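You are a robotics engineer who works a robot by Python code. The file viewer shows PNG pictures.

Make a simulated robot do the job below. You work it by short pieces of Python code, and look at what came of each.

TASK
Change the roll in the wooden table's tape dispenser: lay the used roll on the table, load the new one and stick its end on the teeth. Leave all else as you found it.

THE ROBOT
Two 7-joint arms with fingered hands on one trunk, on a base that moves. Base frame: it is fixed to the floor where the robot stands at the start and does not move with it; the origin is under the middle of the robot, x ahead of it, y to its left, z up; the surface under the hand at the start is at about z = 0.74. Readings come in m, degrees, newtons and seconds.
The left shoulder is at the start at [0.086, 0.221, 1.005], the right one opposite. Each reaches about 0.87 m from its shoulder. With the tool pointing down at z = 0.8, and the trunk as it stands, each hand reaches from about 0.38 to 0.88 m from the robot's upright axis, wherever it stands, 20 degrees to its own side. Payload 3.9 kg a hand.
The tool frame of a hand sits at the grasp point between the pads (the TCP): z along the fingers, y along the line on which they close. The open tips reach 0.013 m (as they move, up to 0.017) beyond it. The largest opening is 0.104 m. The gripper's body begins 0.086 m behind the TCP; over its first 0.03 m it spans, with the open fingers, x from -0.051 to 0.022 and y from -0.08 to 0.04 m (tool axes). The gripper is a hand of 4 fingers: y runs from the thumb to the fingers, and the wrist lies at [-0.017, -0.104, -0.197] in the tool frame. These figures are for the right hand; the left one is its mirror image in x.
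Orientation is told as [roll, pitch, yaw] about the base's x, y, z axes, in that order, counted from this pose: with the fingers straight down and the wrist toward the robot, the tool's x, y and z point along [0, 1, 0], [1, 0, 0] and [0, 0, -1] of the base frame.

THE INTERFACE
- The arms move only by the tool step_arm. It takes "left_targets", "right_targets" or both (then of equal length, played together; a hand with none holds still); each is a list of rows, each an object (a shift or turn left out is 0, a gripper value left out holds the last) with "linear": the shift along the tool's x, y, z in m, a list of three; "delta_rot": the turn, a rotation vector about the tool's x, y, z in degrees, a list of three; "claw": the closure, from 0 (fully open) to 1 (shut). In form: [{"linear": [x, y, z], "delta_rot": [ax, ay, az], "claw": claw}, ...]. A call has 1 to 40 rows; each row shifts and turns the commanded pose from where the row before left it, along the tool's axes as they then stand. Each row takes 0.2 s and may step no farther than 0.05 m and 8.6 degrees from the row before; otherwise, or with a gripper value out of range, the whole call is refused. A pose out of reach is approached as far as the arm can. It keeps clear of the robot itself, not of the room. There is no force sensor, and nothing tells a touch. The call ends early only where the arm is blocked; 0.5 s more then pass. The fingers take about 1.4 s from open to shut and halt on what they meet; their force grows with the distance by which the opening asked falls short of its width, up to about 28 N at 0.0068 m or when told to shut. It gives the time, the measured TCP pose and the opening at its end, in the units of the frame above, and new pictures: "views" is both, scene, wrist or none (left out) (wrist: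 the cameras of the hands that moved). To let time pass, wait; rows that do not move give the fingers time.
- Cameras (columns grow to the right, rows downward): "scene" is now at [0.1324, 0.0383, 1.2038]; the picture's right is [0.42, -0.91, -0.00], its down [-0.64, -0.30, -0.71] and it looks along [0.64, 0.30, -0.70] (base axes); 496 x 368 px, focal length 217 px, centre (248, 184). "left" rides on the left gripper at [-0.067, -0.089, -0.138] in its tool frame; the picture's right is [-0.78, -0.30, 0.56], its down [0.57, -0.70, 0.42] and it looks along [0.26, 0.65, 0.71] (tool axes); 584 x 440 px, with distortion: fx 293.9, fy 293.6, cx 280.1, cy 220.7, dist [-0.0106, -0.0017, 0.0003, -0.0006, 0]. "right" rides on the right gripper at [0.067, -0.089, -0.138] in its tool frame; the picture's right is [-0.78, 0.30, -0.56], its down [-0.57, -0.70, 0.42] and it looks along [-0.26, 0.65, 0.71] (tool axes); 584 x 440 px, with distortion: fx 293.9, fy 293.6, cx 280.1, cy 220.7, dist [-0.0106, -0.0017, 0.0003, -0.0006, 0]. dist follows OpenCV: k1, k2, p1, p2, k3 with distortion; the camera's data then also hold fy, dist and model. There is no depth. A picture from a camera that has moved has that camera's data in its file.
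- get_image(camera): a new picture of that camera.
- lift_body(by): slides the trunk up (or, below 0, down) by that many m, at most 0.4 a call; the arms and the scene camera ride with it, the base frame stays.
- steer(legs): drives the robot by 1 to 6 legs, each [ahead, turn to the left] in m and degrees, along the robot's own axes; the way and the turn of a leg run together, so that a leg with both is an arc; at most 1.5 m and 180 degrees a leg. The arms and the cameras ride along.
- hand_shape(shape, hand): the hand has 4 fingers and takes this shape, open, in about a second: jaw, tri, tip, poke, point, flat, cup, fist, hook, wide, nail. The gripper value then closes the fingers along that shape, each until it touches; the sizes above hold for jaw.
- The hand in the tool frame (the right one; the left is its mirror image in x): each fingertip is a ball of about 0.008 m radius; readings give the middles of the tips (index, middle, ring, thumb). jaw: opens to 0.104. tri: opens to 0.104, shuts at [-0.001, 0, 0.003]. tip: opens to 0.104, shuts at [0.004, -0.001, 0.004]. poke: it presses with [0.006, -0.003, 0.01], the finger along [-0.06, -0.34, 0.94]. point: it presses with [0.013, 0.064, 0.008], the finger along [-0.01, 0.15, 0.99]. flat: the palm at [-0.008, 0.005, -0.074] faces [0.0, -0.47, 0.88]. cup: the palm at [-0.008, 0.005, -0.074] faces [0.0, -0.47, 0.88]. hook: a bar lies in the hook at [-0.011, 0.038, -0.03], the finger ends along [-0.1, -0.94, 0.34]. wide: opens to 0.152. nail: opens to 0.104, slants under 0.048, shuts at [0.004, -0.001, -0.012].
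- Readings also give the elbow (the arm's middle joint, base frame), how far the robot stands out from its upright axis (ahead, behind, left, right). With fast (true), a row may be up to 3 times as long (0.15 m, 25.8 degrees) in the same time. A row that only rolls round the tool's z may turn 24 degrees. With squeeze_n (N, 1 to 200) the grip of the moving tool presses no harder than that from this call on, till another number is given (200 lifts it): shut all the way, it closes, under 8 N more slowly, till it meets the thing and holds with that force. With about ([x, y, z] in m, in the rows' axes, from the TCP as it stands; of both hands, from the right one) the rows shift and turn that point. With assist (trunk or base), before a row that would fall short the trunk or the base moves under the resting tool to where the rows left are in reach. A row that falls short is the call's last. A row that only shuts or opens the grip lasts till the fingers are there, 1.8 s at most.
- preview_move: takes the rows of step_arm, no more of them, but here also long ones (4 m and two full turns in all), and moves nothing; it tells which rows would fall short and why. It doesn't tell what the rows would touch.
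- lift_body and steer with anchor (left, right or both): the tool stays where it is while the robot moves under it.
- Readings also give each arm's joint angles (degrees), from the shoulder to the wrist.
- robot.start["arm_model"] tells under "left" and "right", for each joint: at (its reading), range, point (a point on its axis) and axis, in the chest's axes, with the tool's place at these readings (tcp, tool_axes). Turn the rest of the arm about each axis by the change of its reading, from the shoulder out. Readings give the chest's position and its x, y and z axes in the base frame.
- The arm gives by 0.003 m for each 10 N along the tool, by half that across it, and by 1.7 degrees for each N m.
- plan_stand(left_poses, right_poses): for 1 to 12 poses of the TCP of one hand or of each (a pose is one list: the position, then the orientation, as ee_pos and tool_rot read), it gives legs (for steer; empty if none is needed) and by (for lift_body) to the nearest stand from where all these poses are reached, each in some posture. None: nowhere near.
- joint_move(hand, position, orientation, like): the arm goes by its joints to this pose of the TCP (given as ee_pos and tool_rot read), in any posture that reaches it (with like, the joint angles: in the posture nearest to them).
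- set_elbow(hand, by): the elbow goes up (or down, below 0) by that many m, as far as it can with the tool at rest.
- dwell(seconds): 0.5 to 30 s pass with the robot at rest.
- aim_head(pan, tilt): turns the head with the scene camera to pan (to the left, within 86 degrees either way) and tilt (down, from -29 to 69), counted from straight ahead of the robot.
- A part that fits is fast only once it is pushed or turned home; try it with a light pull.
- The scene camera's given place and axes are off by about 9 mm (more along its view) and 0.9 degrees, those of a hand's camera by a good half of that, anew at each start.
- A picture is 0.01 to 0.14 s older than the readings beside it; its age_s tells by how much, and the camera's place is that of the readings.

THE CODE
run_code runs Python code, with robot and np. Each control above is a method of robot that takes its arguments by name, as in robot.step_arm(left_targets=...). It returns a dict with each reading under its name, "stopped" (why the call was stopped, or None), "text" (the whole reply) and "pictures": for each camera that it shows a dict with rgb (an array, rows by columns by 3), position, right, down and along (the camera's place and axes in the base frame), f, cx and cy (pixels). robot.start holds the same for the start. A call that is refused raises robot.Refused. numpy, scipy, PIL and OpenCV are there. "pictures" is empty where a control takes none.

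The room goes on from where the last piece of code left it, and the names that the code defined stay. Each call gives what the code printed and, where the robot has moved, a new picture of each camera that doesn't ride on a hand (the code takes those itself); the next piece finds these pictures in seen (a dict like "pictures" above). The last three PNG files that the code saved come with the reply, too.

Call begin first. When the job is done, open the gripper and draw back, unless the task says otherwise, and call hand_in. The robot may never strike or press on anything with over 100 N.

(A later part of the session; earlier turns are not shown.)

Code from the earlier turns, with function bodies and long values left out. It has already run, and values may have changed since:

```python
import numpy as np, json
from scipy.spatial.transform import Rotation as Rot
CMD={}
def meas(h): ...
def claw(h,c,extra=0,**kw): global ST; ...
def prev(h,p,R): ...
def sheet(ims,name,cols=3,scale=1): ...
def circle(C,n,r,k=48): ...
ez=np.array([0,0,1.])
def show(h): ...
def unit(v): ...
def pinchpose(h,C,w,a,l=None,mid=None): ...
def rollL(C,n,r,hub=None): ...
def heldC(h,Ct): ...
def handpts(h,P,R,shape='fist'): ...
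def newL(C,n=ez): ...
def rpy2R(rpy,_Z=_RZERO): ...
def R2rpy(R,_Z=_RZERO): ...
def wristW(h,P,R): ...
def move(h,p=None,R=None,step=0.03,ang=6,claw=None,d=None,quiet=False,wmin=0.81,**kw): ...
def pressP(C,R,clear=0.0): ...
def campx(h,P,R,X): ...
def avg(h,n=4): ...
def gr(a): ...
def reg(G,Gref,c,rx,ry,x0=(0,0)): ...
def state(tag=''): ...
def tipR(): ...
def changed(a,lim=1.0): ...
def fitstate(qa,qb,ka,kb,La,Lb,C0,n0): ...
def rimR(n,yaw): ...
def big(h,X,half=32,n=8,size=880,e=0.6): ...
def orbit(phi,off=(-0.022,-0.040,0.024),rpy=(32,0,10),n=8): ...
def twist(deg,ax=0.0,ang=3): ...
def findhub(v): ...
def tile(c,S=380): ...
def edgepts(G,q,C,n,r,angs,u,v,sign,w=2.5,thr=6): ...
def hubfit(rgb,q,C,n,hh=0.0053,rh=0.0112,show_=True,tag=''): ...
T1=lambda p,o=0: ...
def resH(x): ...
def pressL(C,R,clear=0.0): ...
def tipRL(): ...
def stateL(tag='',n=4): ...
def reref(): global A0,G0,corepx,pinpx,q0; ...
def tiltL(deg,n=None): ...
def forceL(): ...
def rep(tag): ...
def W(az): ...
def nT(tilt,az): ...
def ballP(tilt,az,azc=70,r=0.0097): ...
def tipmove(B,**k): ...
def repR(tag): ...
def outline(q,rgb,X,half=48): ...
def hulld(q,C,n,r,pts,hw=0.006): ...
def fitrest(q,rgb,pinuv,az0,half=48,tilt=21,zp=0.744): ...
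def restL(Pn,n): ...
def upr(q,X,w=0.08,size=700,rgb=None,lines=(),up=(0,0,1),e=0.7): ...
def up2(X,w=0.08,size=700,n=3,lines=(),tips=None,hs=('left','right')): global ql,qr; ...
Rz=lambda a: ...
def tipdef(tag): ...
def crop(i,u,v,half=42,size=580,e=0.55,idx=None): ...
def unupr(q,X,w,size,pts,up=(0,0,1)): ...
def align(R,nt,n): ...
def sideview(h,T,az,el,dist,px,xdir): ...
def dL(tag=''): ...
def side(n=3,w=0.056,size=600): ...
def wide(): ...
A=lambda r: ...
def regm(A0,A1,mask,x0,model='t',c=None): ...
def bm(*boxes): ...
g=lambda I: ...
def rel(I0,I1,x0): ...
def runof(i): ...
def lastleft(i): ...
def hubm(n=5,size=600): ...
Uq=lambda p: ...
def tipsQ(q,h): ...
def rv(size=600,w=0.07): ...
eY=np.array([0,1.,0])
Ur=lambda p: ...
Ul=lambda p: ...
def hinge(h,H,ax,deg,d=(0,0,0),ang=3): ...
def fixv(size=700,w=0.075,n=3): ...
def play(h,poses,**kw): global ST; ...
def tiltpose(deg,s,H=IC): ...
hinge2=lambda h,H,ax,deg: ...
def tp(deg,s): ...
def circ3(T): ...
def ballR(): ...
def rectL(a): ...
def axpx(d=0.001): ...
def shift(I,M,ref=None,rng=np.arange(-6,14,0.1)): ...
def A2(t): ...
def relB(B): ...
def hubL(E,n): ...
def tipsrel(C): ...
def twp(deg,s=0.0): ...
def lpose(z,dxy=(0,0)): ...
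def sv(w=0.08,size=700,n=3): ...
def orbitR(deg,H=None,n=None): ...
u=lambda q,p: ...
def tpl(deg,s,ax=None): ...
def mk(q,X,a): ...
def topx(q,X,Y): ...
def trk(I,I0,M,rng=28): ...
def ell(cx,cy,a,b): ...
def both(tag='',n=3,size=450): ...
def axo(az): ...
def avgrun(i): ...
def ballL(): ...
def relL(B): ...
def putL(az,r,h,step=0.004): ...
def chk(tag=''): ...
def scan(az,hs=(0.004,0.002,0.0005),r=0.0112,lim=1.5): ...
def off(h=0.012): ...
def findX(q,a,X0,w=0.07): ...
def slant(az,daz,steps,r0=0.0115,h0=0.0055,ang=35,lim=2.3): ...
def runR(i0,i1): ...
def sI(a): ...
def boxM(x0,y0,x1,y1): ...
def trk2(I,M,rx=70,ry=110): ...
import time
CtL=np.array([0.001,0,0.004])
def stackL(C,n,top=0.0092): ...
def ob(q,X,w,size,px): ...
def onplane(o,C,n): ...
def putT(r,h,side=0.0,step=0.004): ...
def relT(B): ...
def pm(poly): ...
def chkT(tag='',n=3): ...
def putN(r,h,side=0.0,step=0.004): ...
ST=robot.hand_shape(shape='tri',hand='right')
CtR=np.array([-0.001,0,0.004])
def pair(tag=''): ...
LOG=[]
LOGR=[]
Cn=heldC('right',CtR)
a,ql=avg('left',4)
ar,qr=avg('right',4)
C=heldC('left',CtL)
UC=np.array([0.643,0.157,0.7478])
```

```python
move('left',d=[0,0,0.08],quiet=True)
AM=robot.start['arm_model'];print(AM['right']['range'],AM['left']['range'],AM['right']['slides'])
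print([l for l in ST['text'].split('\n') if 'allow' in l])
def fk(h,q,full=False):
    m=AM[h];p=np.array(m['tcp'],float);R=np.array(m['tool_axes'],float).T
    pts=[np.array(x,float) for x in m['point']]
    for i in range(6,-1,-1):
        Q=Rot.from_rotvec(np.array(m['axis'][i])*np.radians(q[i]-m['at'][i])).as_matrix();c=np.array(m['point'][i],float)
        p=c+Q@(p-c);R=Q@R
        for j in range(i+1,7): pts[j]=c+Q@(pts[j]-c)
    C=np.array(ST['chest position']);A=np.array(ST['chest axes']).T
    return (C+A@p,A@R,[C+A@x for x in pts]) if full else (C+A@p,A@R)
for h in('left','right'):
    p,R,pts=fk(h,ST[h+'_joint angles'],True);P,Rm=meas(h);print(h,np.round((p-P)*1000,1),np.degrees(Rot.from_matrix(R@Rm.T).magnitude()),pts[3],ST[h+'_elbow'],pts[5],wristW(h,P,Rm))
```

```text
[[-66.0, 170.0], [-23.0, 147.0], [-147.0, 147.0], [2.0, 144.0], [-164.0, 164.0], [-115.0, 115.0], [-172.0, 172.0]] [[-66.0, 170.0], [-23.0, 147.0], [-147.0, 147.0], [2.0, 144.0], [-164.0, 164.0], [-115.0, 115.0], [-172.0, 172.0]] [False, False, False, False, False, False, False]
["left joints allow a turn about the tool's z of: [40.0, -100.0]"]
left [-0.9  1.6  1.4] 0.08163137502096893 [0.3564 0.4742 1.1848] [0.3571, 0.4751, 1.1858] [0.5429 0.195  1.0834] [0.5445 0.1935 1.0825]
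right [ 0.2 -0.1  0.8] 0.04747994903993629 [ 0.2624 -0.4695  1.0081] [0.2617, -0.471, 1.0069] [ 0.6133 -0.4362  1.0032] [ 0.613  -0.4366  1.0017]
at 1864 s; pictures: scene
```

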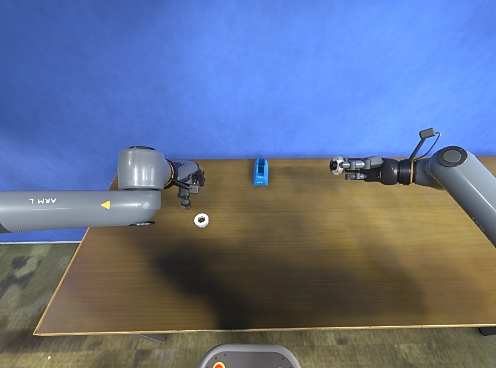

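```python
LIM=np.array(AM['left']['range'])
def fkJ(h,q):
    m=AM[h];Q=np.eye(3);t=np.zeros(3);axs=[];pts=[]
    for i in range(7):
        a=np.array(m['axis'][i]);c=np.array(m['point'][i]);axs.append(Q@a);pts.append(Q@c+t)
        Qi=Rot.from_rotvec(a*np.radians(q[i]-m['at'][i])).as_matrix();t=t+Q@(c-Qi@c);Q=Q@Qi
    p=Q@np.array(m['tcp'])+t;R=Q@np.array(m['tool_axes']).T
    axs=np.array(axs);pts=np.array(pts);J=np.r_[np.cross(axs,p-pts).T,axs.T]
    C=np.array(ST['chest position']);return C+p,R,J,C+pts
def ik(h,P,R,q0,qn=None,it=40):
    q=np.array(q0,float);qn=np.array([35,45,-50,100,0,0,0.]) if qn is None else np.array(qn,float)
    for k in range(it):
        p,Rq,J,pts=fkJ(h,q);e=np.r_[P-p,0.2*Rot.from_matrix(R@Rq.T).as_rotvec()];J=J*np.r_[1,1,1,.2,.2,.2][:,None]
        Jp=J.T@np.linalg.inv(J@J.T+1e-4*np.eye(6));g=np.radians(qn-q)*[1,1,1,0,0,0,0]
        dq=Jp@e+(np.eye(7)-Jp@J)@g*(0.15 if k<it-6 else 0);dq*=min(1,0.4/np.abs(dq).max()) if np.abs(dq).max()>0 else 1
        q=np.clip(q+np.degrees(dq),LIM[:,0]+2,LIM[:,1]-2)
    p,Rq,J,pts=fkJ(h,q);return q,np.linalg.norm(P-p)+0.2*Rot.from_matrix(R@Rq.T).magnitude(),pts
def best(h,P,R):
    out=[]
    for s in([0,-45,90],[0,45,90],[0,-45,-90],[0,45,-90],[90,-45,0],[-90,-45,0]):
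        q,e,pts=ik(h,P,R,[35,45,-50,100]+s,it=25)
        if e<0.003: out.append((min((q-LIM[:,0]).min(),(LIM[:,1]-q).min()),q,pts))
    return max(out,key=lambda t:t[0]) if out else None
def hov(C,az,el,roll):
    n=W(az)*np.cos(np.radians(el))+ez*np.sin(np.radians(el));u=unit(np.cross(n,ez));d=np.cross(n,u)  # u right, d down
    a=d*np.cos(np.radians(roll))+u*np.sin(np.radians(roll))
    RR=np.array([a,np.cross(n,a),n]).T;PR=C-RR@CtR
    PL,RL=pinchpose('left',C-a*0.018,n,a);return PR,RR,PL,RL
t0=time.time()
for az,el in((0,0),(20,0),(40,0),(20,-30),(40,-30),(0,-30),(20,-55)):
    for roll in(0,30,60,90):
        PR,RR,PL,RL=hov(np.array([0.72,-0.02,0.92]),az,el,roll)
        r=best('right',PR,RR);l=best('left',PL,RL)
        print(az,el,roll,'R',None if r is None else (np.round(r[1]).astype(int),wristW('right',PR,RR).round(2)),'L',None if l is None else (np.round(l[1]).astype(int),wristW('left',PL,RL).round(2)))
print(time.time()-t0)
```

```text
0 0 0 R (array([ 12,  35, -43, 105, -68, -10,  11]), array([ 0.52, -0.12,  0.94])) L (array([  69,   32,  -53,   92, -145,   97, -103]), array([ 0.6 , -0.03,  1.13]))
0 0 30 R (array([ 46,  55, -78, 116, -26, -39, -20]), array([ 0.52, -0.1 ,  0.99])) L (array([  56,   47,  -48,  101, -132,   69,  -93]), array([0.6 , 0.08, 1.11]))
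0 0 60 R (array([ 31,  38, -60, 119,  -4, -63, -81]), array([ 0.52, -0.06,  1.02])) L (array([  44,   57,  -50,  100, -115,   32,  -92]), array([0.6 , 0.16, 1.03]))
0 0 90 R (array([ 43,  33, -69, 114,  -1, -86, -97]), array([ 0.52, -0.  ,  1.02])) L (array([ 25,  48, -52, 106,  28,  -3, 125]), array([0.6 , 0.19, 0.93]))
20 0 0 R (array([ 13,  39, -39, 101, -38,  16, -15]), array([ 0.57, -0.19,  0.94])) L (array([  73,   25,  -56,   84, -146,  108,  -86]), array([ 0.62, -0.07,  1.13]))
20 0 30 R (array([ 33,  57, -52, 105, -91,  10,  36]), array([ 0.56, -0.17,  0.99])) L (array([  64,   45,  -55,  104, -140,   83,  -65]), array([0.58, 0.03, 1.11]))
20 0 60 R (array([  41,   56,  -50,  113, -137,   37,   64]), array([ 0.54, -0.12,  1.02])) L (array([ 25,  38, -48, 120,   6, -59, 130]), array([0.55, 0.11, 1.03]))
20 0 90 R (array([  32,   42,  -60,  121,    4,  -66, -118]), array([ 0.53, -0.07,  1.02])) L (array([  4,  22, -36, 109,  -9, -21, 134]), array([0.54, 0.14, 0.93]))
40 0 0 R (array([ 19,  36, -33,  86, -44,  48,  -8]), array([ 0.63, -0.23,  0.94])) L None
40 0 30 R (array([ 24,  46, -37,  93, -62,  40,  -9]), array([ 0.62, -0.21,  0.99])) L (array([  65,   35,  -55,  101, -147,  101,  -49]), array([ 0.57, -0.02,  1.11]))
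40 0 60 R (array([ 35,  56, -47, 101, -88,  32,   2]), array([ 0.59, -0.18,  1.02])) L (array([ 23,  24, -51, 117, -15, -79, 142]), array([0.52, 0.04, 1.03]))
40 0 90 R (array([  46,   61,  -71,  123,   19,  -38, -123]), array([ 0.56, -0.14,  1.02])) L (array([ -7,  -1, -34, 105, -49, -28, 149]), array([0.5 , 0.07, 0.93]))
20 -30 0 R (array([ 39,  58, -52, 101, -75,  23,  67]), array([ 0.6 , -0.17,  1.03])) L (array([  79,   23,  -54,   55, -120,  104, -104]), array([ 0.73, -0.03,  1.16]))
20 -30 30 R (array([ 46,  53, -47,  99, -93,  47,  63]), array([ 0.62, -0.15,  1.08])) L (array([  64,   40,  -49,   81, -111,   85,  -82]), array([0.68, 0.07, 1.14]))
20 -30 60 R (array([  52,   48,  -47,   98, -108,   67,   52]), array([ 0.62, -0.1 ,  1.11])) L (array([  50,   53,  -49,   98, -111,   55,  -62]), array([0.62, 0.13, 1.08]))
20 -30 90 R (array([  58,   42,  -50,   99, -123,   84,   39]), array([ 0.6 , -0.05,  1.11])) L (array([  33,   53,  -44,  108, -136,   30,  -31]), array([0.56, 0.15, 0.99]))
40 -30 0 R (array([ 39,  51, -47,  89, -55,  47,  36]), array([ 0.66, -0.21,  1.03])) L (array([  79,   23,  -54,   55, -118,  108,  -84]), array([ 0.73, -0.02,  1.16]))
40 -30 30 R (array([ 46,  50, -47,  88, -74,  59,  30]), array([ 0.66, -0.17,  1.08])) L (array([  64,   40,  -50,   87, -116,   89,  -57]), array([0.65, 0.05, 1.14]))
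40 -30 60 R (array([ 62,  55, -63,  92, -83,  59,  23]), array([ 0.65, -0.13,  1.11])) L (array([  54,   52,  -53,  108, -130,   64,  -26]), array([0.57, 0.09, 1.08]))
40 -30 90 R (array([  66,   53,  -63,   97, -105,   68,   17]), array([ 0.62, -0.09,  1.11])) L (array([  36,   47,  -70,  118,  -12,  -57, -151]), array([0.51, 0.08, 0.99]))
0 -30 0 R (array([ 53,  61, -77, 119,  -5, -30,  10]), array([ 0.55, -0.12,  1.03])) L (array([  79,   23,  -55,   56, -120,  100, -122]), array([ 0.73, -0.03,  1.16]))
0 -30 30 R (array([  49,   52,  -49,  106, -121,   50,  103]), array([ 0.58, -0.1 ,  1.08])) L (array([  94,   46,  -97,   73,  -68,   59, -109]), array([0.71, 0.08, 1.14]))
0 -30 60 R (array([  56,   44,  -49,  101, -122,   72,   80]), array([ 0.59, -0.06,  1.11])) L (array([  69,   58,  -77,   85,  -70,   42, -102]), array([0.68, 0.16, 1.08]))
0 -30 90 R (array([  62,   36,  -52,   95, -129,   91,   61]), array([ 0.6 , -0.  ,  1.11])) L (array([  39,   55,  -56,   92,  -68,   23, -104]), array([0.63, 0.19, 0.99]))
20 -55 0 R (array([ 50,  51, -49,  89, -81,  52,  90]), array([ 0.66, -0.15,  1.09])) L (array([  85,    6,  -53,   30,   77, -110,   71]), array([0.82, 0.01, 1.14]))
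20 -55 30 R (array([ 66,  49, -63,  81, -74,  65,  67]), array([ 0.69, -0.12,  1.12])) L (array([ 82,  39, -83,  56, -63,  79, -97]), array([0.77, 0.1 , 1.12]))
20 -55 60 R (array([ 82,  46, -80,  76, -71,  73,  47]), array([ 0.7 , -0.07,  1.14])) L (array([ 53,  48, -50,  82, -85,  65, -70]), array([0.69, 0.16, 1.08]))
20 -55 90 R (array([ 77,  36, -65,  74, -96,  94,  31]), array([ 0.69, -0.02,  1.14])) L (array([ 54,  62, -67, 101, -95,  25, -35]), array([0.59, 0.16, 1.02]))
5.8844382762908936
at 1864 s; pictures: none, as the robot has not moved
```

```python
move('right',[0.65,-0.18,0.88],[45,20,15],step=0.015,ang=4,quiet=True);show('right')
TC=np.array([0.60,-0.09,0.7418]);RD=rpy2R([0,0,30])
move('right',TC+ez*0.06-RD@CtR,RD,step=0.015,ang=4,quiet=True);show('right')
ST=robot.hand_shape(shape='fist',hand='left')
PLs=np.array([TC[0]+0.0865,TC[1]+0.082,0.798]);RLs=rpy2R([19.7,-46.3,-53.4])
print(handpts('left',PLs,RLs).min(0),wristW('left',PLs,RLs),best('left',PLs,RLs)[:2])
prev('left',PLs+[0,0.03,0.05],RLs);
```

```text
right pos [ 0.65   -0.1827  0.8808] rpy [44.9 20.  15.1] gap 0.0403 err mm [ 0.  -2.7  0.8] deg 0.16 q [19.8, 60.4, -20.5, 110.0, 91.7, -66.2, 37.6] elbow [0.3079, -0.4624, 1.0178] chest z 1.1495 
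right pos [ 0.5987 -0.0871  0.8066] rpy [ 0.1  0.2 30.1] gap 0.0403 err mm [-0.8  2.   0.8] deg 0.24 q [20.2, 53.4, -50.6, 129.9, 24.9, -64.0, 41.1] elbow [0.311, -0.4357, 0.9775] chest z 1.1495 
[ 0.5601 -0.0498  0.7602] [0.5208 0.1306 0.8549] (np.float64(41.305994680589365), array([ -0.5779,  18.306 , -36.9732,  96.0101, -35.1282,   1.0244,
        35.8083]))
every row is in reach
left fingertips at the last pose, as now bent (base frame): [[0.644, 0.037, 0.877], [0.657, 0.051, 0.878], [0.663, 0.069, 0.885], [0.668, -0.001, 0.87]]
at 1872 s; pictures: scene
```

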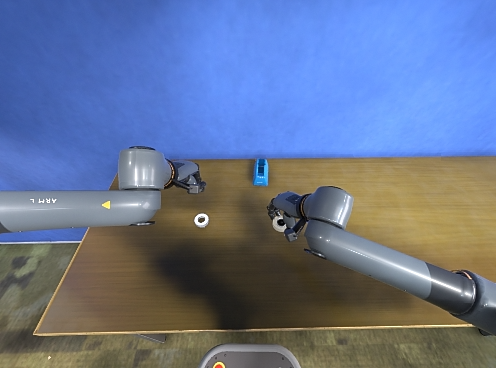

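```python
RD=rpy2R([0,0,20]);move('right',TC+ez*0.04-RD@CtR,RD,step=0.01,quiet=True)
PLs=np.array([TC[0]+0.0865,TC[1]+0.105,0.795])
move('left',PLs+[0,0.05,0.07],RLs,quiet=True);show('left')
move('left',PLs,RLs,step=0.02,quiet=True);show('left')
C=heldC('right',CtR)
def hubL(C,n,s): return [(circle(C+n*(s+o),n,0.0114),'orange') for o in(0.0113,-0.0113)]+[(circle(C+n*(s+o),n,0.0026),'orange') for o in(0.0155,-0.0155)]
ims=up2(C,0.09,800,n=4,lines=newL(C,ez)+hubL(C,ez,-0.005));ims+=up2(C,0.09,800,n=4);sheet(ims,'a.png',2)
```

```text
left pos [0.6876 0.0649 0.8647] rpy [ 19.6 -46.2 -53.4] gap 0.0 err mm [ 1.1 -0.1 -0.3] deg 0.14 q [32.0, 65.5, -64.8, 105.7, -86.7, -22.0, 137.1] elbow [0.3346, 0.4631, 1.0421] chest z 1.1488 
left pos [0.6886 0.0139 0.794 ] rpy [ 19.6 -46.1 -53.4] gap 0.0 err mm [ 2.1 -1.1 -1. ] deg 0.22 q [31.4, 51.3, -69.2, 93.6, -91.8, -25.6, 135.3] elbow [0.3552, 0.416, 0.9887] chest z 1.1489
at 1878 s; pictures: scene, a.png
```

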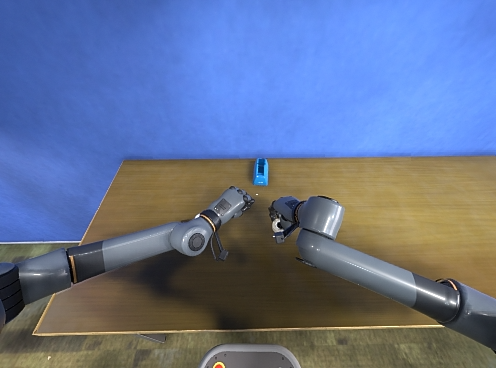

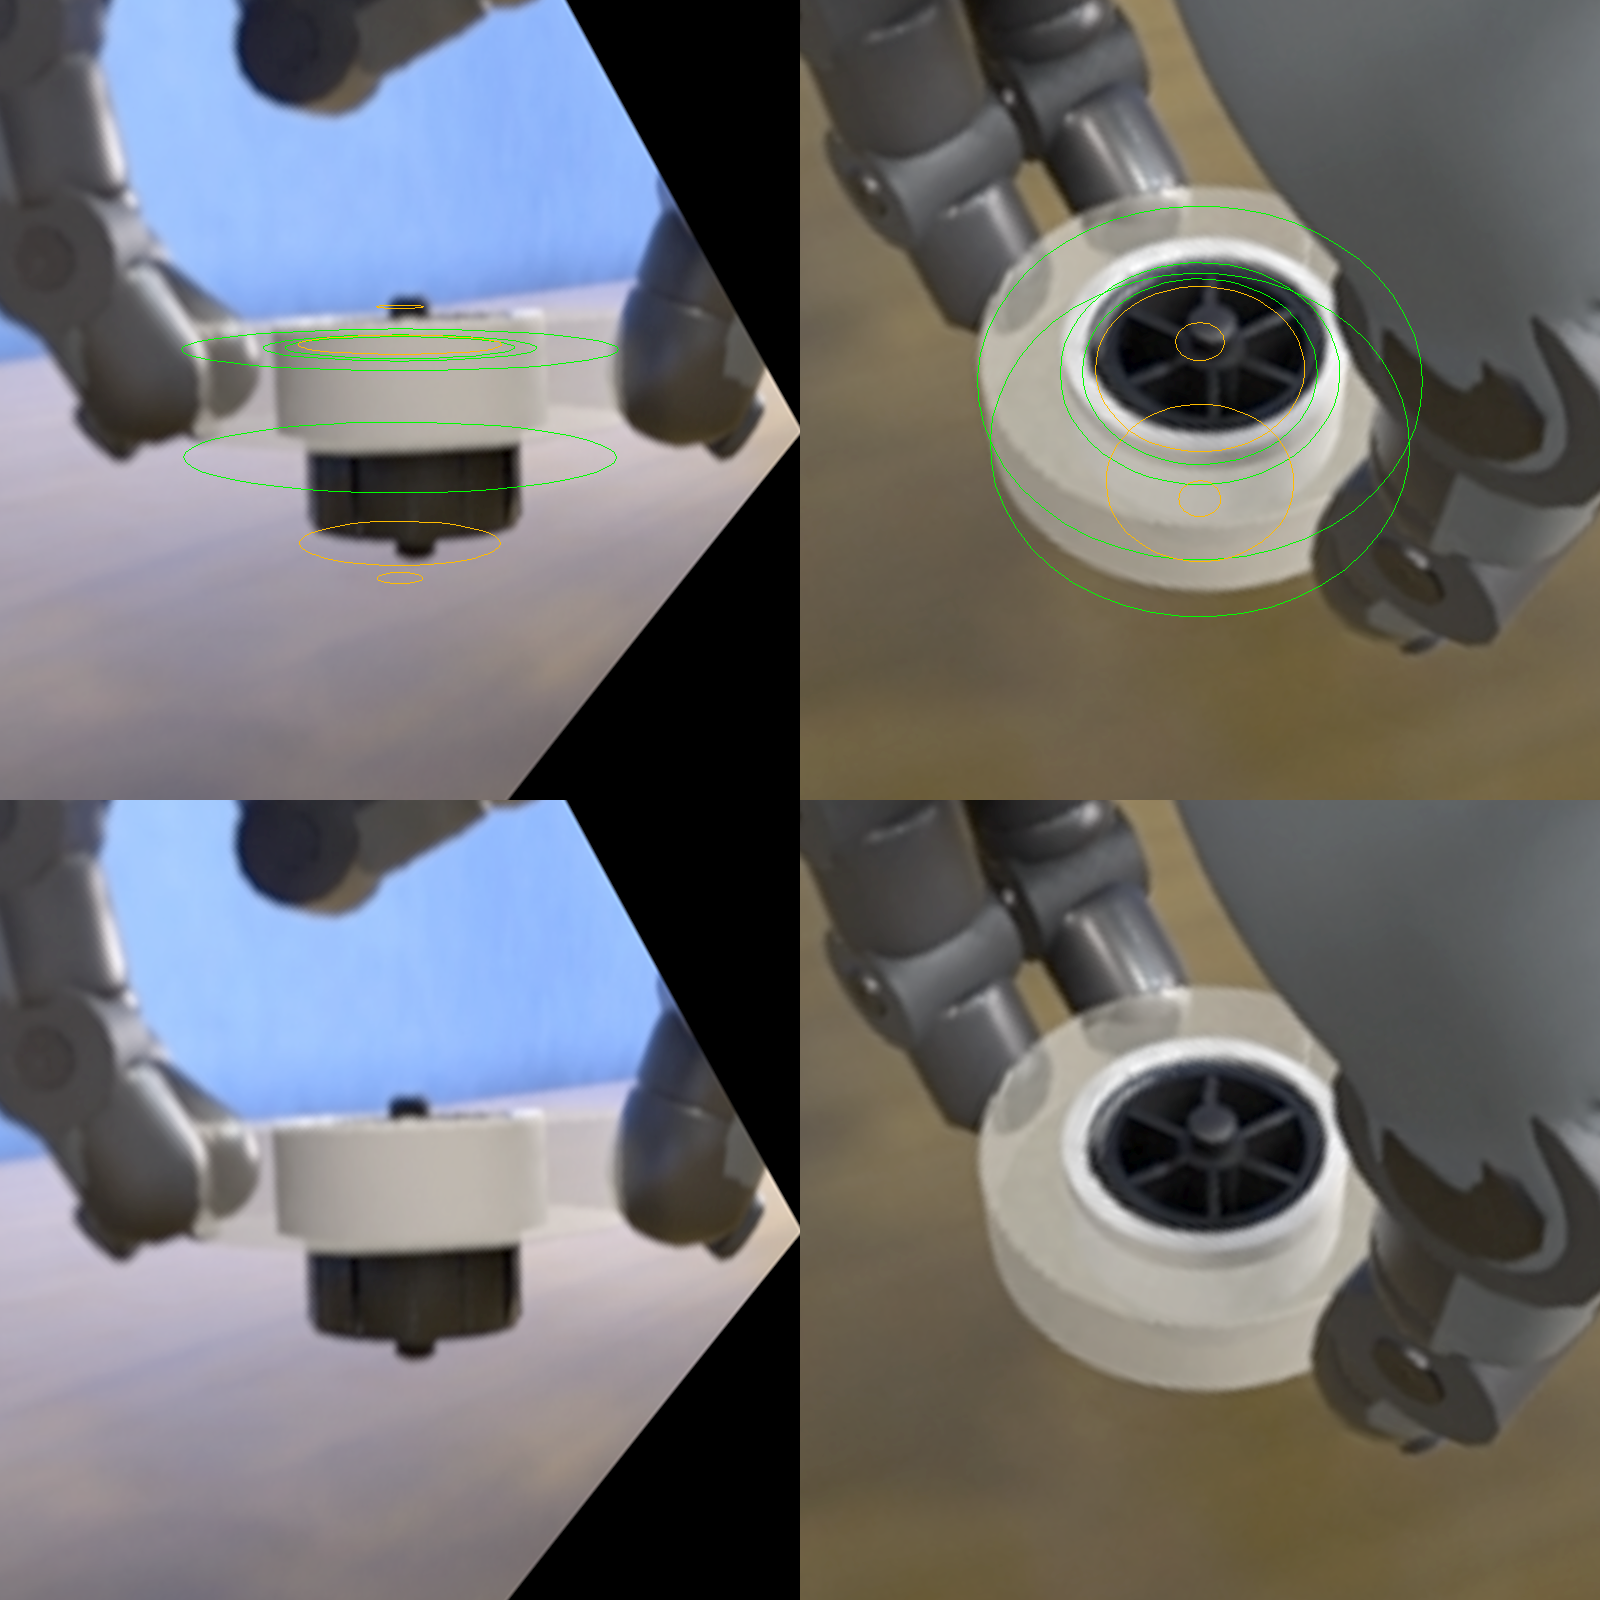

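```python
PH=CMD['right'][0].copy();QV=ql;XV=C.copy()
def sv(X=None,w=0.06,size=700):
    a,q=avg('left',4);X=heldC('right',CtR) if X is None else X
    return upr(q,X,w,size,a,e=0.6)
ims=[]
move('right',TC+ez*0.021-RD@CtR,RD,step=0.008,quiet=True);ims.append(sv())
for z in(0.018,0.016,0.014):
    move('right',TC+ez*z-RD@CtR,RD,step=0.002,quiet=True);ims.append(sv());show('right')
move('right',PH,RD,step=0.008,quiet=True);ims.append(sv())
sheet(ims,'a.png',3)
```

```text
right pos [ 0.5991 -0.0882  0.7652] rpy [ 0.2 -0.1 20.2] gap 0.0407 err mm [-0.6  0.9  1.4] deg 0.3 q [16.9, 48.4, -54.2, 124.5, 12.7, -64.8, 51.2] elbow [0.2976, -0.417, 0.9549] chest z 1.1489 
right pos [ 0.5991 -0.088   0.7649] rpy [ 0.2 -0.2 20.2] gap 0.0411 err mm [-0.6  1.1  3.1] deg 0.35 q [16.9, 48.3, -54.2, 124.4, 12.6, -64.7, 51.2] elbow [0.297, -0.4171, 0.9539] chest z 1.1489 
right pos [ 0.5992 -0.0881  0.7632] rpy [ 0.2 -0.2 20.2] gap 0.0411 err mm [-0.5  1.   3.4] deg 0.35 q [16.8, 48.3, -54.2, 124.4, 12.4, -64.6, 51.2] elbow [0.2967, -0.4177, 0.9531] chest z 1.1489
at 1882 s; pictures: scene
```

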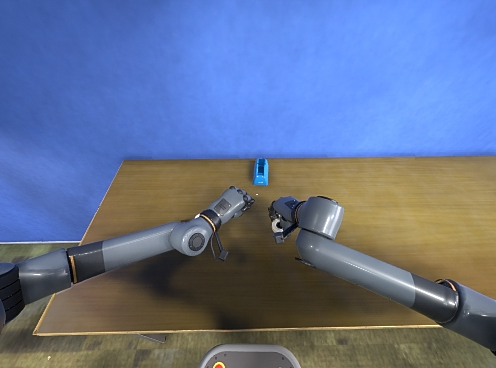

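```python
sheet(ims,'b.png',3,0.8)
```

```text
at 1882 s; pictures: b.png
```

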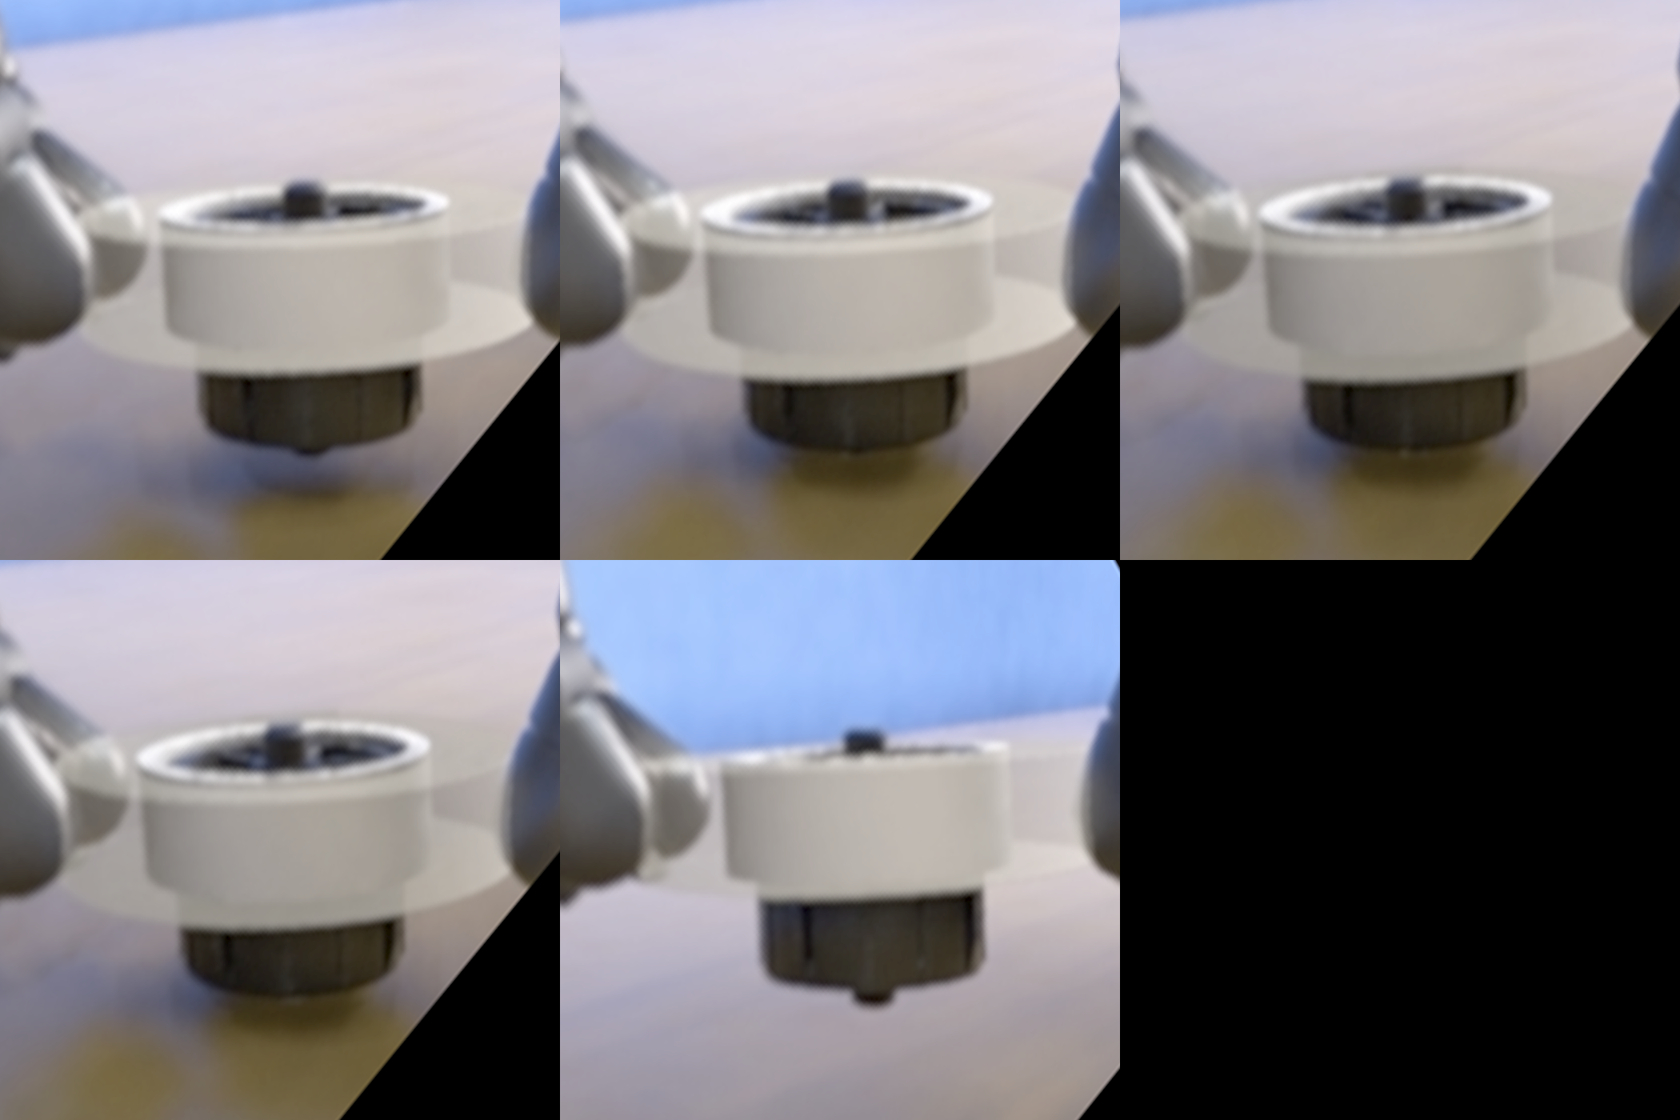

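```python
C=heldC('right',CtR);ar,qr=avg('right',8);a,ql=avg('left',8)
sheet([upr(qr,C+ez*0.008,0.04,900,ar,e=0.6),upr(ql,C-ez*0.003,0.045,900,a,e=0.5)],'c.png',2)
```

```text
at 1882 s; pictures: c.png
```

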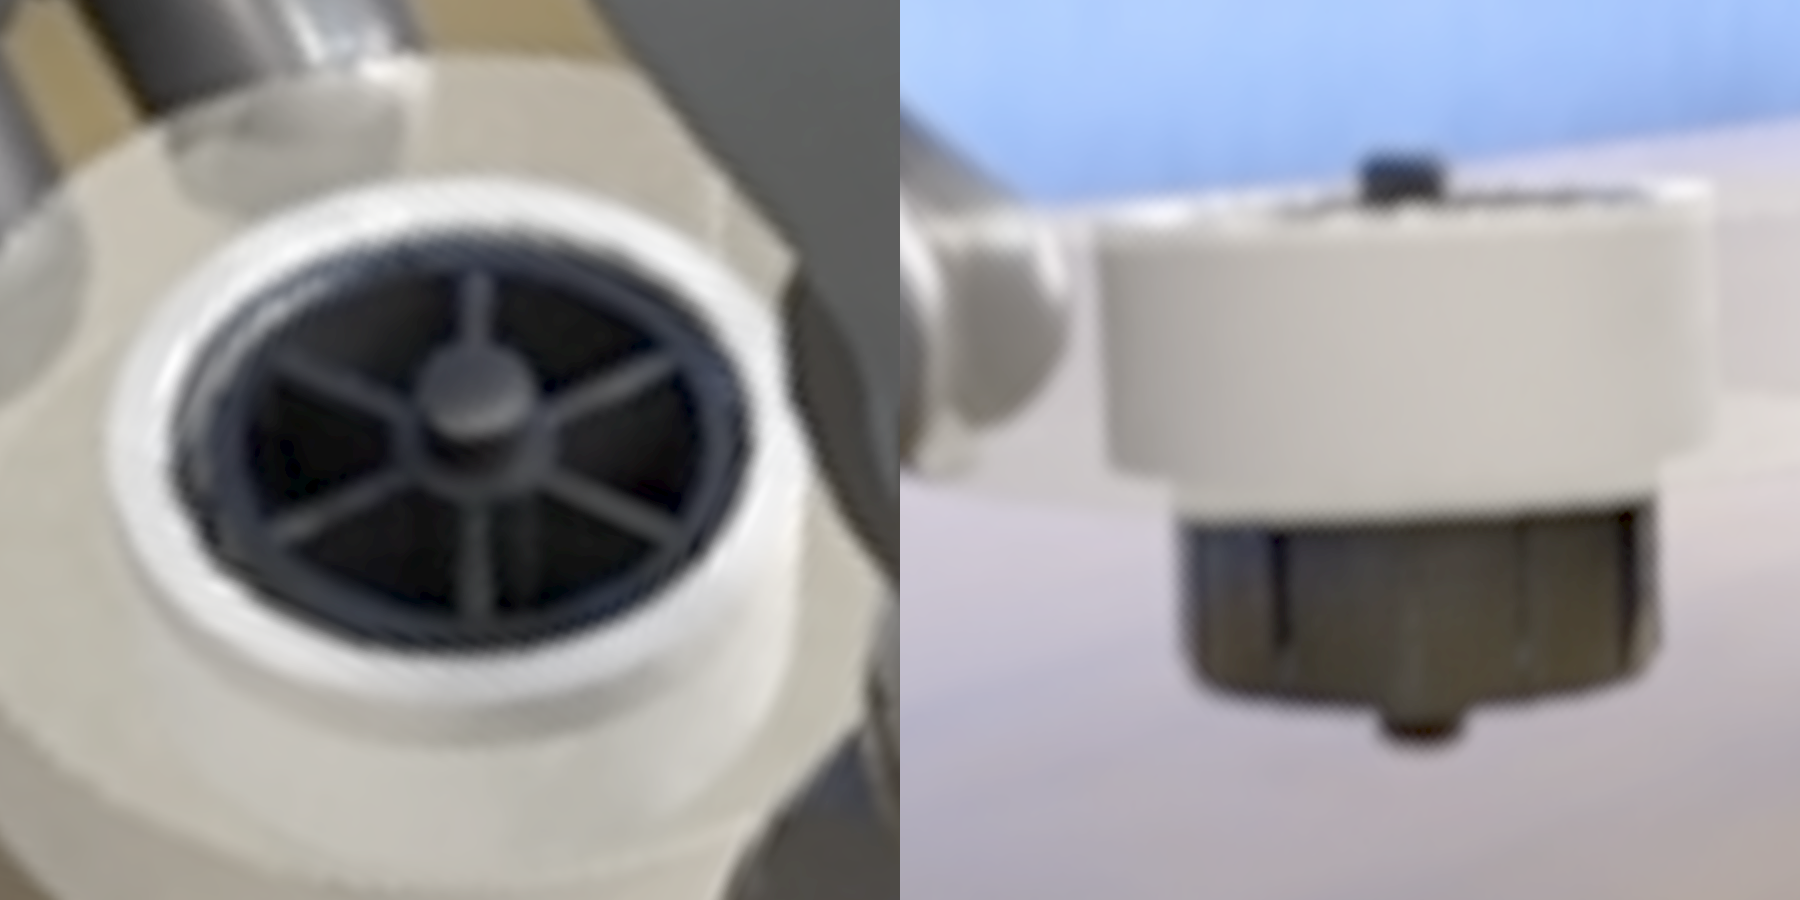

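```python
claw('right',1.0,extra=2,squeeze_n=22);print(tipR())
def two(tag=''):
    C=heldC('right',CtR);ar,q=avg('right',3);a,qq=avg('left',3)
    C=q['P']+q['R']@CtR
    LOG.append(upr(qq,C,0.06,450,a,e=0.6));LOGR.append(upr(q,C+ez*0.004,0.06,450,ar,e=0.6));print(tag,'err',np.round((q['P']-CMD['right'][0])*1000,1),ST['right_finger_gap'])
LOG=[];LOGR=[]
move('right',TC+ez*0.022-RD@CtR,RD,step=0.008,quiet=True);two('free')
P0=TC+ez*0.0155-RD@CtR
move('right',P0,RD,step=0.003,quiet=True);two('pressed')
play('right',[(P0+W(t)*0.003*min(1,k/2),RD) for k,t in enumerate(range(0,405,45),1)]+[(P0,RD)]);two('circle')
move('right',TC+ez*0.022-RD@CtR,RD,step=0.004,quiet=True);two('free')
sheet(LOG+LOGR,'a.png',4)
```

```text
right gap 0.038 tips [[0.009, 0.0278, 0.0036], [-0.012, 0.027, 0.0046], [-0.0305, -0.0031, -0.0655], [-0.0016, -0.0301, 0.0029]] None
(array([-0.4, -0.4]), np.float64(29.7))
free err [0.1 0.3 0.5] 0.038
pressed err [0.7 0.8 2.4] 0.0381
circle err [0.4 0.6 2.3] 0.038
free err [-0.8  0.7  0.3] 0.0379
at 1888 s; pictures: scene, a.png
```

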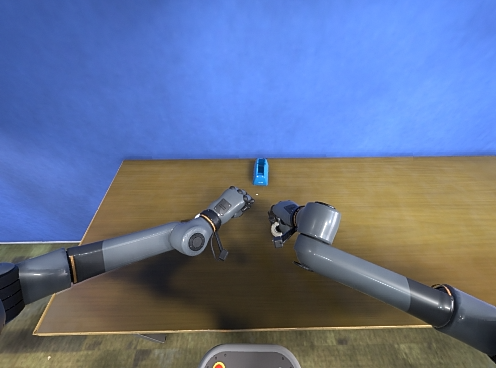

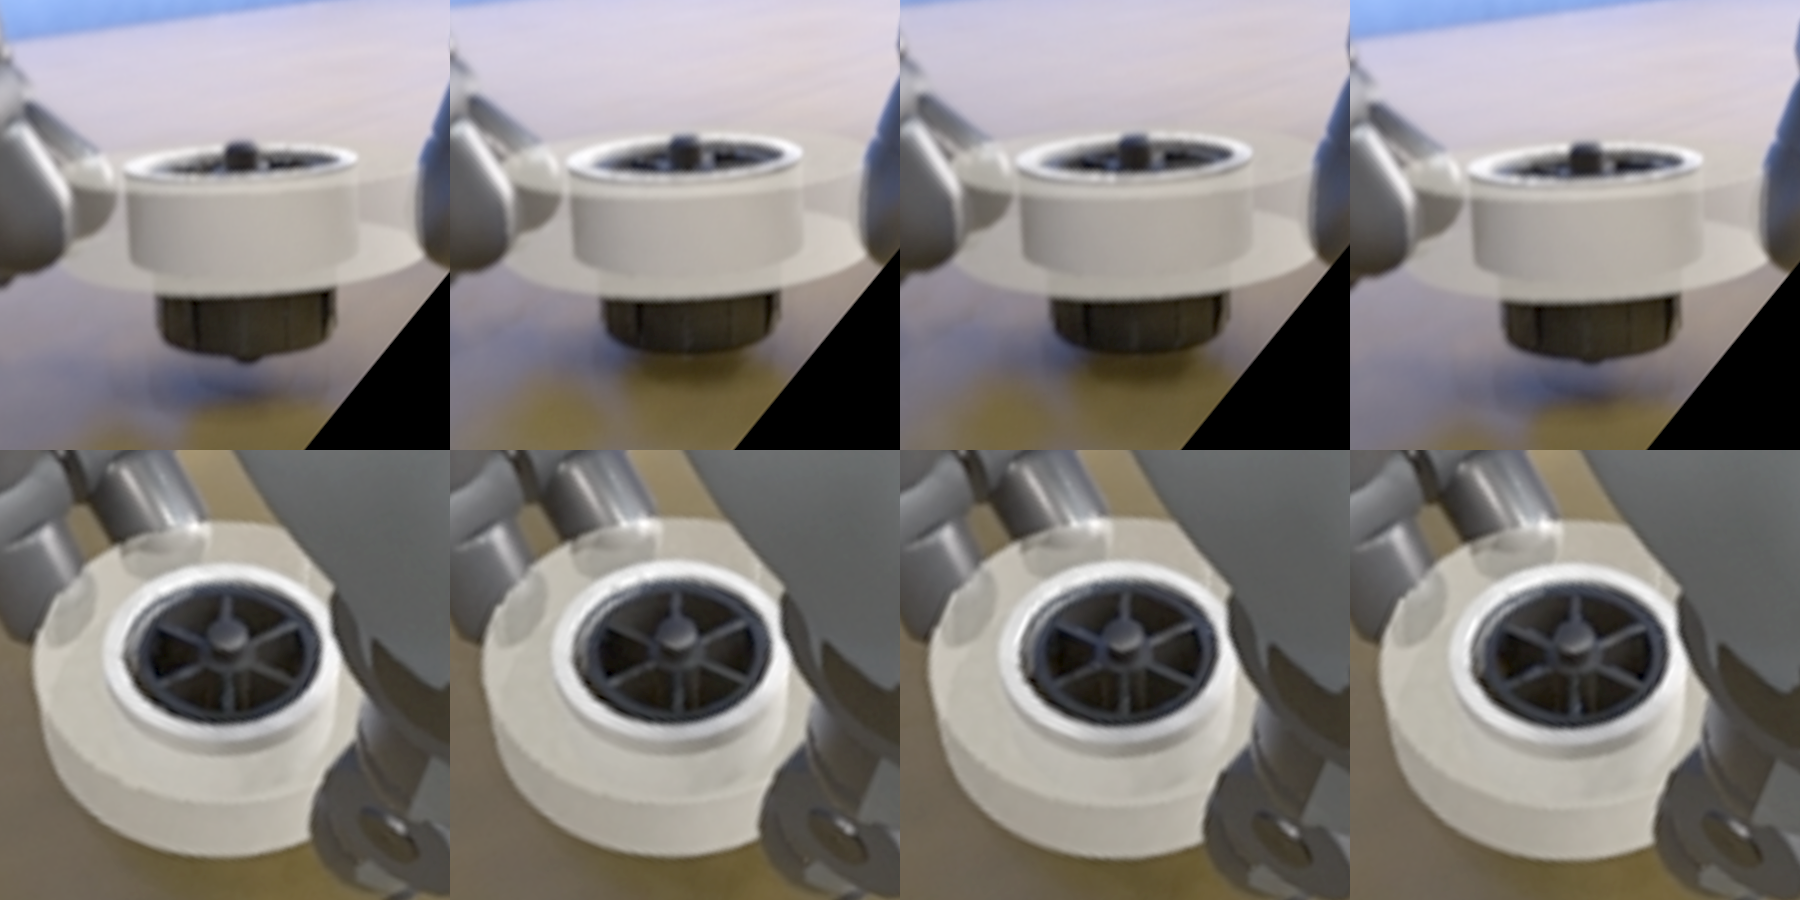

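```python
LOG=[];LOGR=[]
P0=TC+ez*0.012-RD@CtR
move('right',P0,RD,step=0.003,quiet=True);two('pressed')
play('right',[(P0+W(t)*0.004*min(1,k/2),RD) for k,t in enumerate(range(0,405,45),1)]+[(P0,RD)]);two('circle')
move('right',TC+ez*0.022-RD@CtR,RD,step=0.004,quiet=True);two('free')
sheet(LOG+LOGR,'a.png',3,1.2)
```

```text
pressed err [0.2 1.6 6.3] 0.0377
circle err [1.9 0.8 4.9] 0.0377
free err [-0.2  0.4  0.4] 0.0374
at 1892 s; pictures: scene, a.png
```

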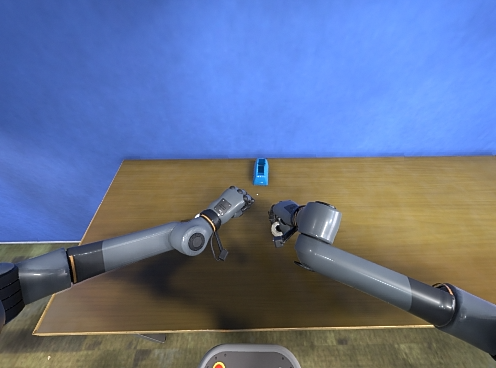

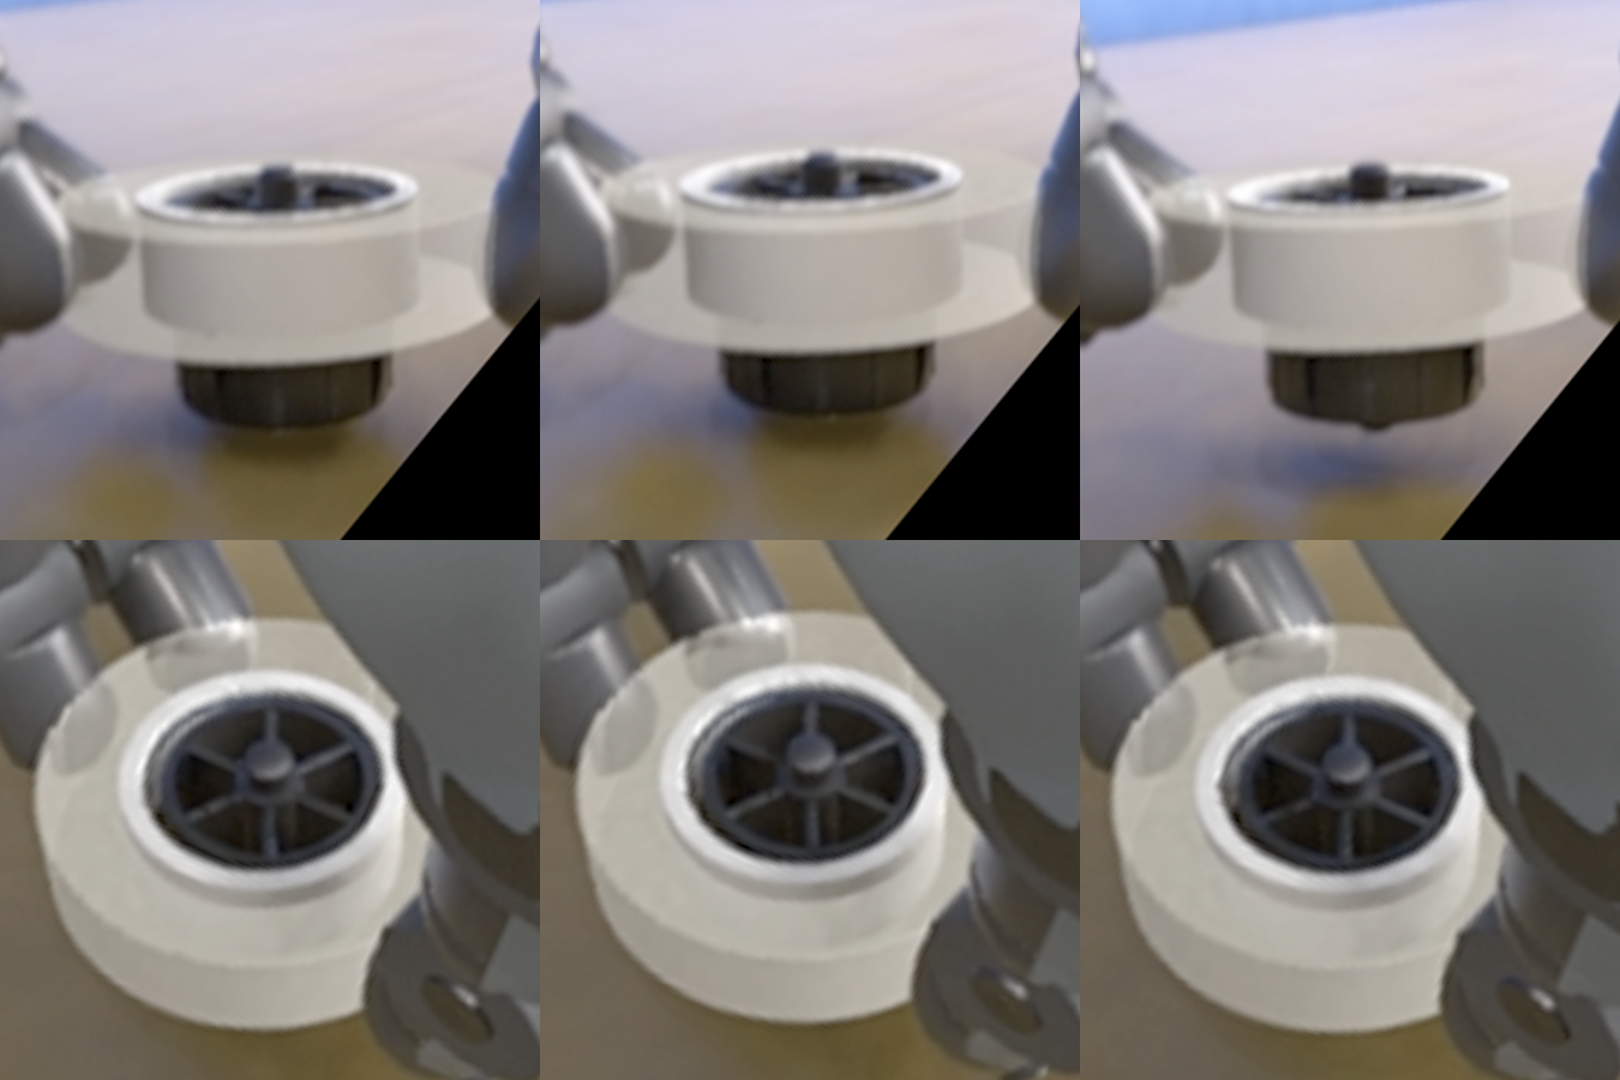

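```python
move('right',d=[0,0,0.04],step=0.015,quiet=True)
move('left',d=[0,0.03,0.07],quiet=True)
UC=np.array([0.6425,0.158,0.7478]);AZ2=277;T2=UC+W(AZ2-180)*0.0305;T2[2]=0.7418
PL2=T2+Rz(15)@np.array([0.0865,0.115,0.062]);RL2=Rz(15)@RLs
print(PL2,R2rpy(RL2),wristW('left',PL2,RL2),best('left',PL2,RL2)[:2])
move('left',PL2+[0,0.02,0.07],RL2,quiet=True);show('left')
RD=rpy2R([0,0,30])
move('right',T2+ez*0.06-RD@CtR,RD,step=0.02,quiet=True);show('right')
move('left',PL2,RL2,step=0.02,quiet=True);show('left')
C=heldC('right',CtR)
sheet(up2((C+UC)/2,0.13,800,lines=newL(C+ez*0.0025,ez)+rollL(UC,ez,0.0223)),'a.png',2)
```

```text
[0.6926 0.3217 0.8038] [ 19.7 -46.3 -38.4] [0.4966 0.4127 0.8607] (np.float64(50.17941652381529), array([-13.9471,  36.6473,  -6.9889,  93.8206, -29.7655,  20.8005,
        48.046 ]))
STOPPED None [('left hand out of reach, approached as far as the arm can', 'row 10 (row 10: joint 7 at its end (1 is at the shoulder); short by 0.028 m and 1.0 degrees)')]
left pos [0.694  0.3125 0.8729] rpy [ 20.5 -46.3 -40. ] gap 0.0 err mm [0. 0. 0.] deg 0.0 q [80.1, 91.1, -128.7, 100.2, -92.1, -49.5, 172.8] elbow [0.3191, 0.4841, 1.2058] chest z 1.1467 
Traceback (most recent call last):
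  File "code478", line 6, in <module>
    move('left',PL2+[0,0.02,0.07],RL2,quiet=True);show('left')
    ~~~~^^^^^^^^^^^^^^^^^^^^^^^^^^^^^^^^^^^^^^^^^
  File "code177", line 12, in move
    return _move0(h,p1,Rb,step,ang,claw,None,quiet,**kw)
  File "code8", line 15, in move
    raise RuntimeError('move cut short')
RuntimeError: move cut short
at 1897 s; pictures: scene
```

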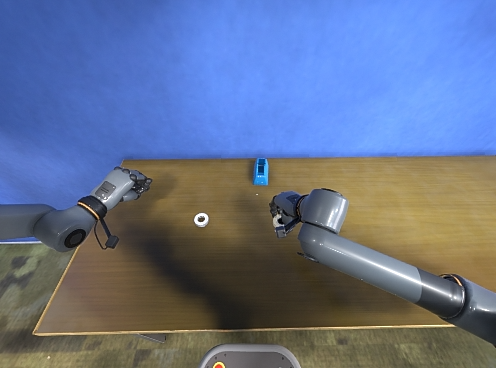

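```python
Pt=PL2+[0,0.02,0.09]
ST=robot.joint_move(hand='left',position=[float(v) for v in Pt],orientation=[float(v) for v in R2rpy(RL2)],like=[-10,45,-10,100,-30,25,48]);CMD['left']=(Pt,RL2);show('left')
RD=rpy2R([0,0,30])
move('right',T2+ez*0.06-RD@CtR,RD,step=0.02,quiet=True);show('right')
move('left',PL2,RL2,step=0.02,quiet=True);show('left')
C=heldC('right',CtR)
sheet(up2((C+UC)/2,0.13,800,lines=newL(C+ez*0.0025,ez)+rollL(UC,ez,0.0223)),'a.png',2)
```

```text
left pos [0.6943 0.3415 0.8939] rpy [ 19.6 -46.3 -38.2] gap 0.0 err mm [ 1.7 -0.2  0.1] deg 0.15 q [-16.9, 50.8, -3.3, 104.7, -25.5, 14.5, 58.4] elbow [0.1534, 0.4457, 0.9649] chest z 1.1474 
right pos [0.6381 0.1897 0.8065] rpy [ 0.3  0.1 30.1] gap 0.0369 err mm [-0.2  0.6  0.7] deg 0.33 q [47.1, 6.4, -66.4, 88.8, 16.8, -73.0, 53.2] elbow [0.4267, -0.1953, 0.9589] chest z 1.1461 
left pos [0.6945 0.3224 0.8032] rpy [ 19.5 -46.4 -38.2] gap 0.0 err mm [ 1.9  0.7 -0.6] deg 0.18 q [-14.1, 37.3, -7.5, 94.2, -27.4, 20.2, 46.2] elbow [0.1552, 0.3922, 0.9194] chest z 1.1461
at 1907 s; pictures: scene, a.png
```

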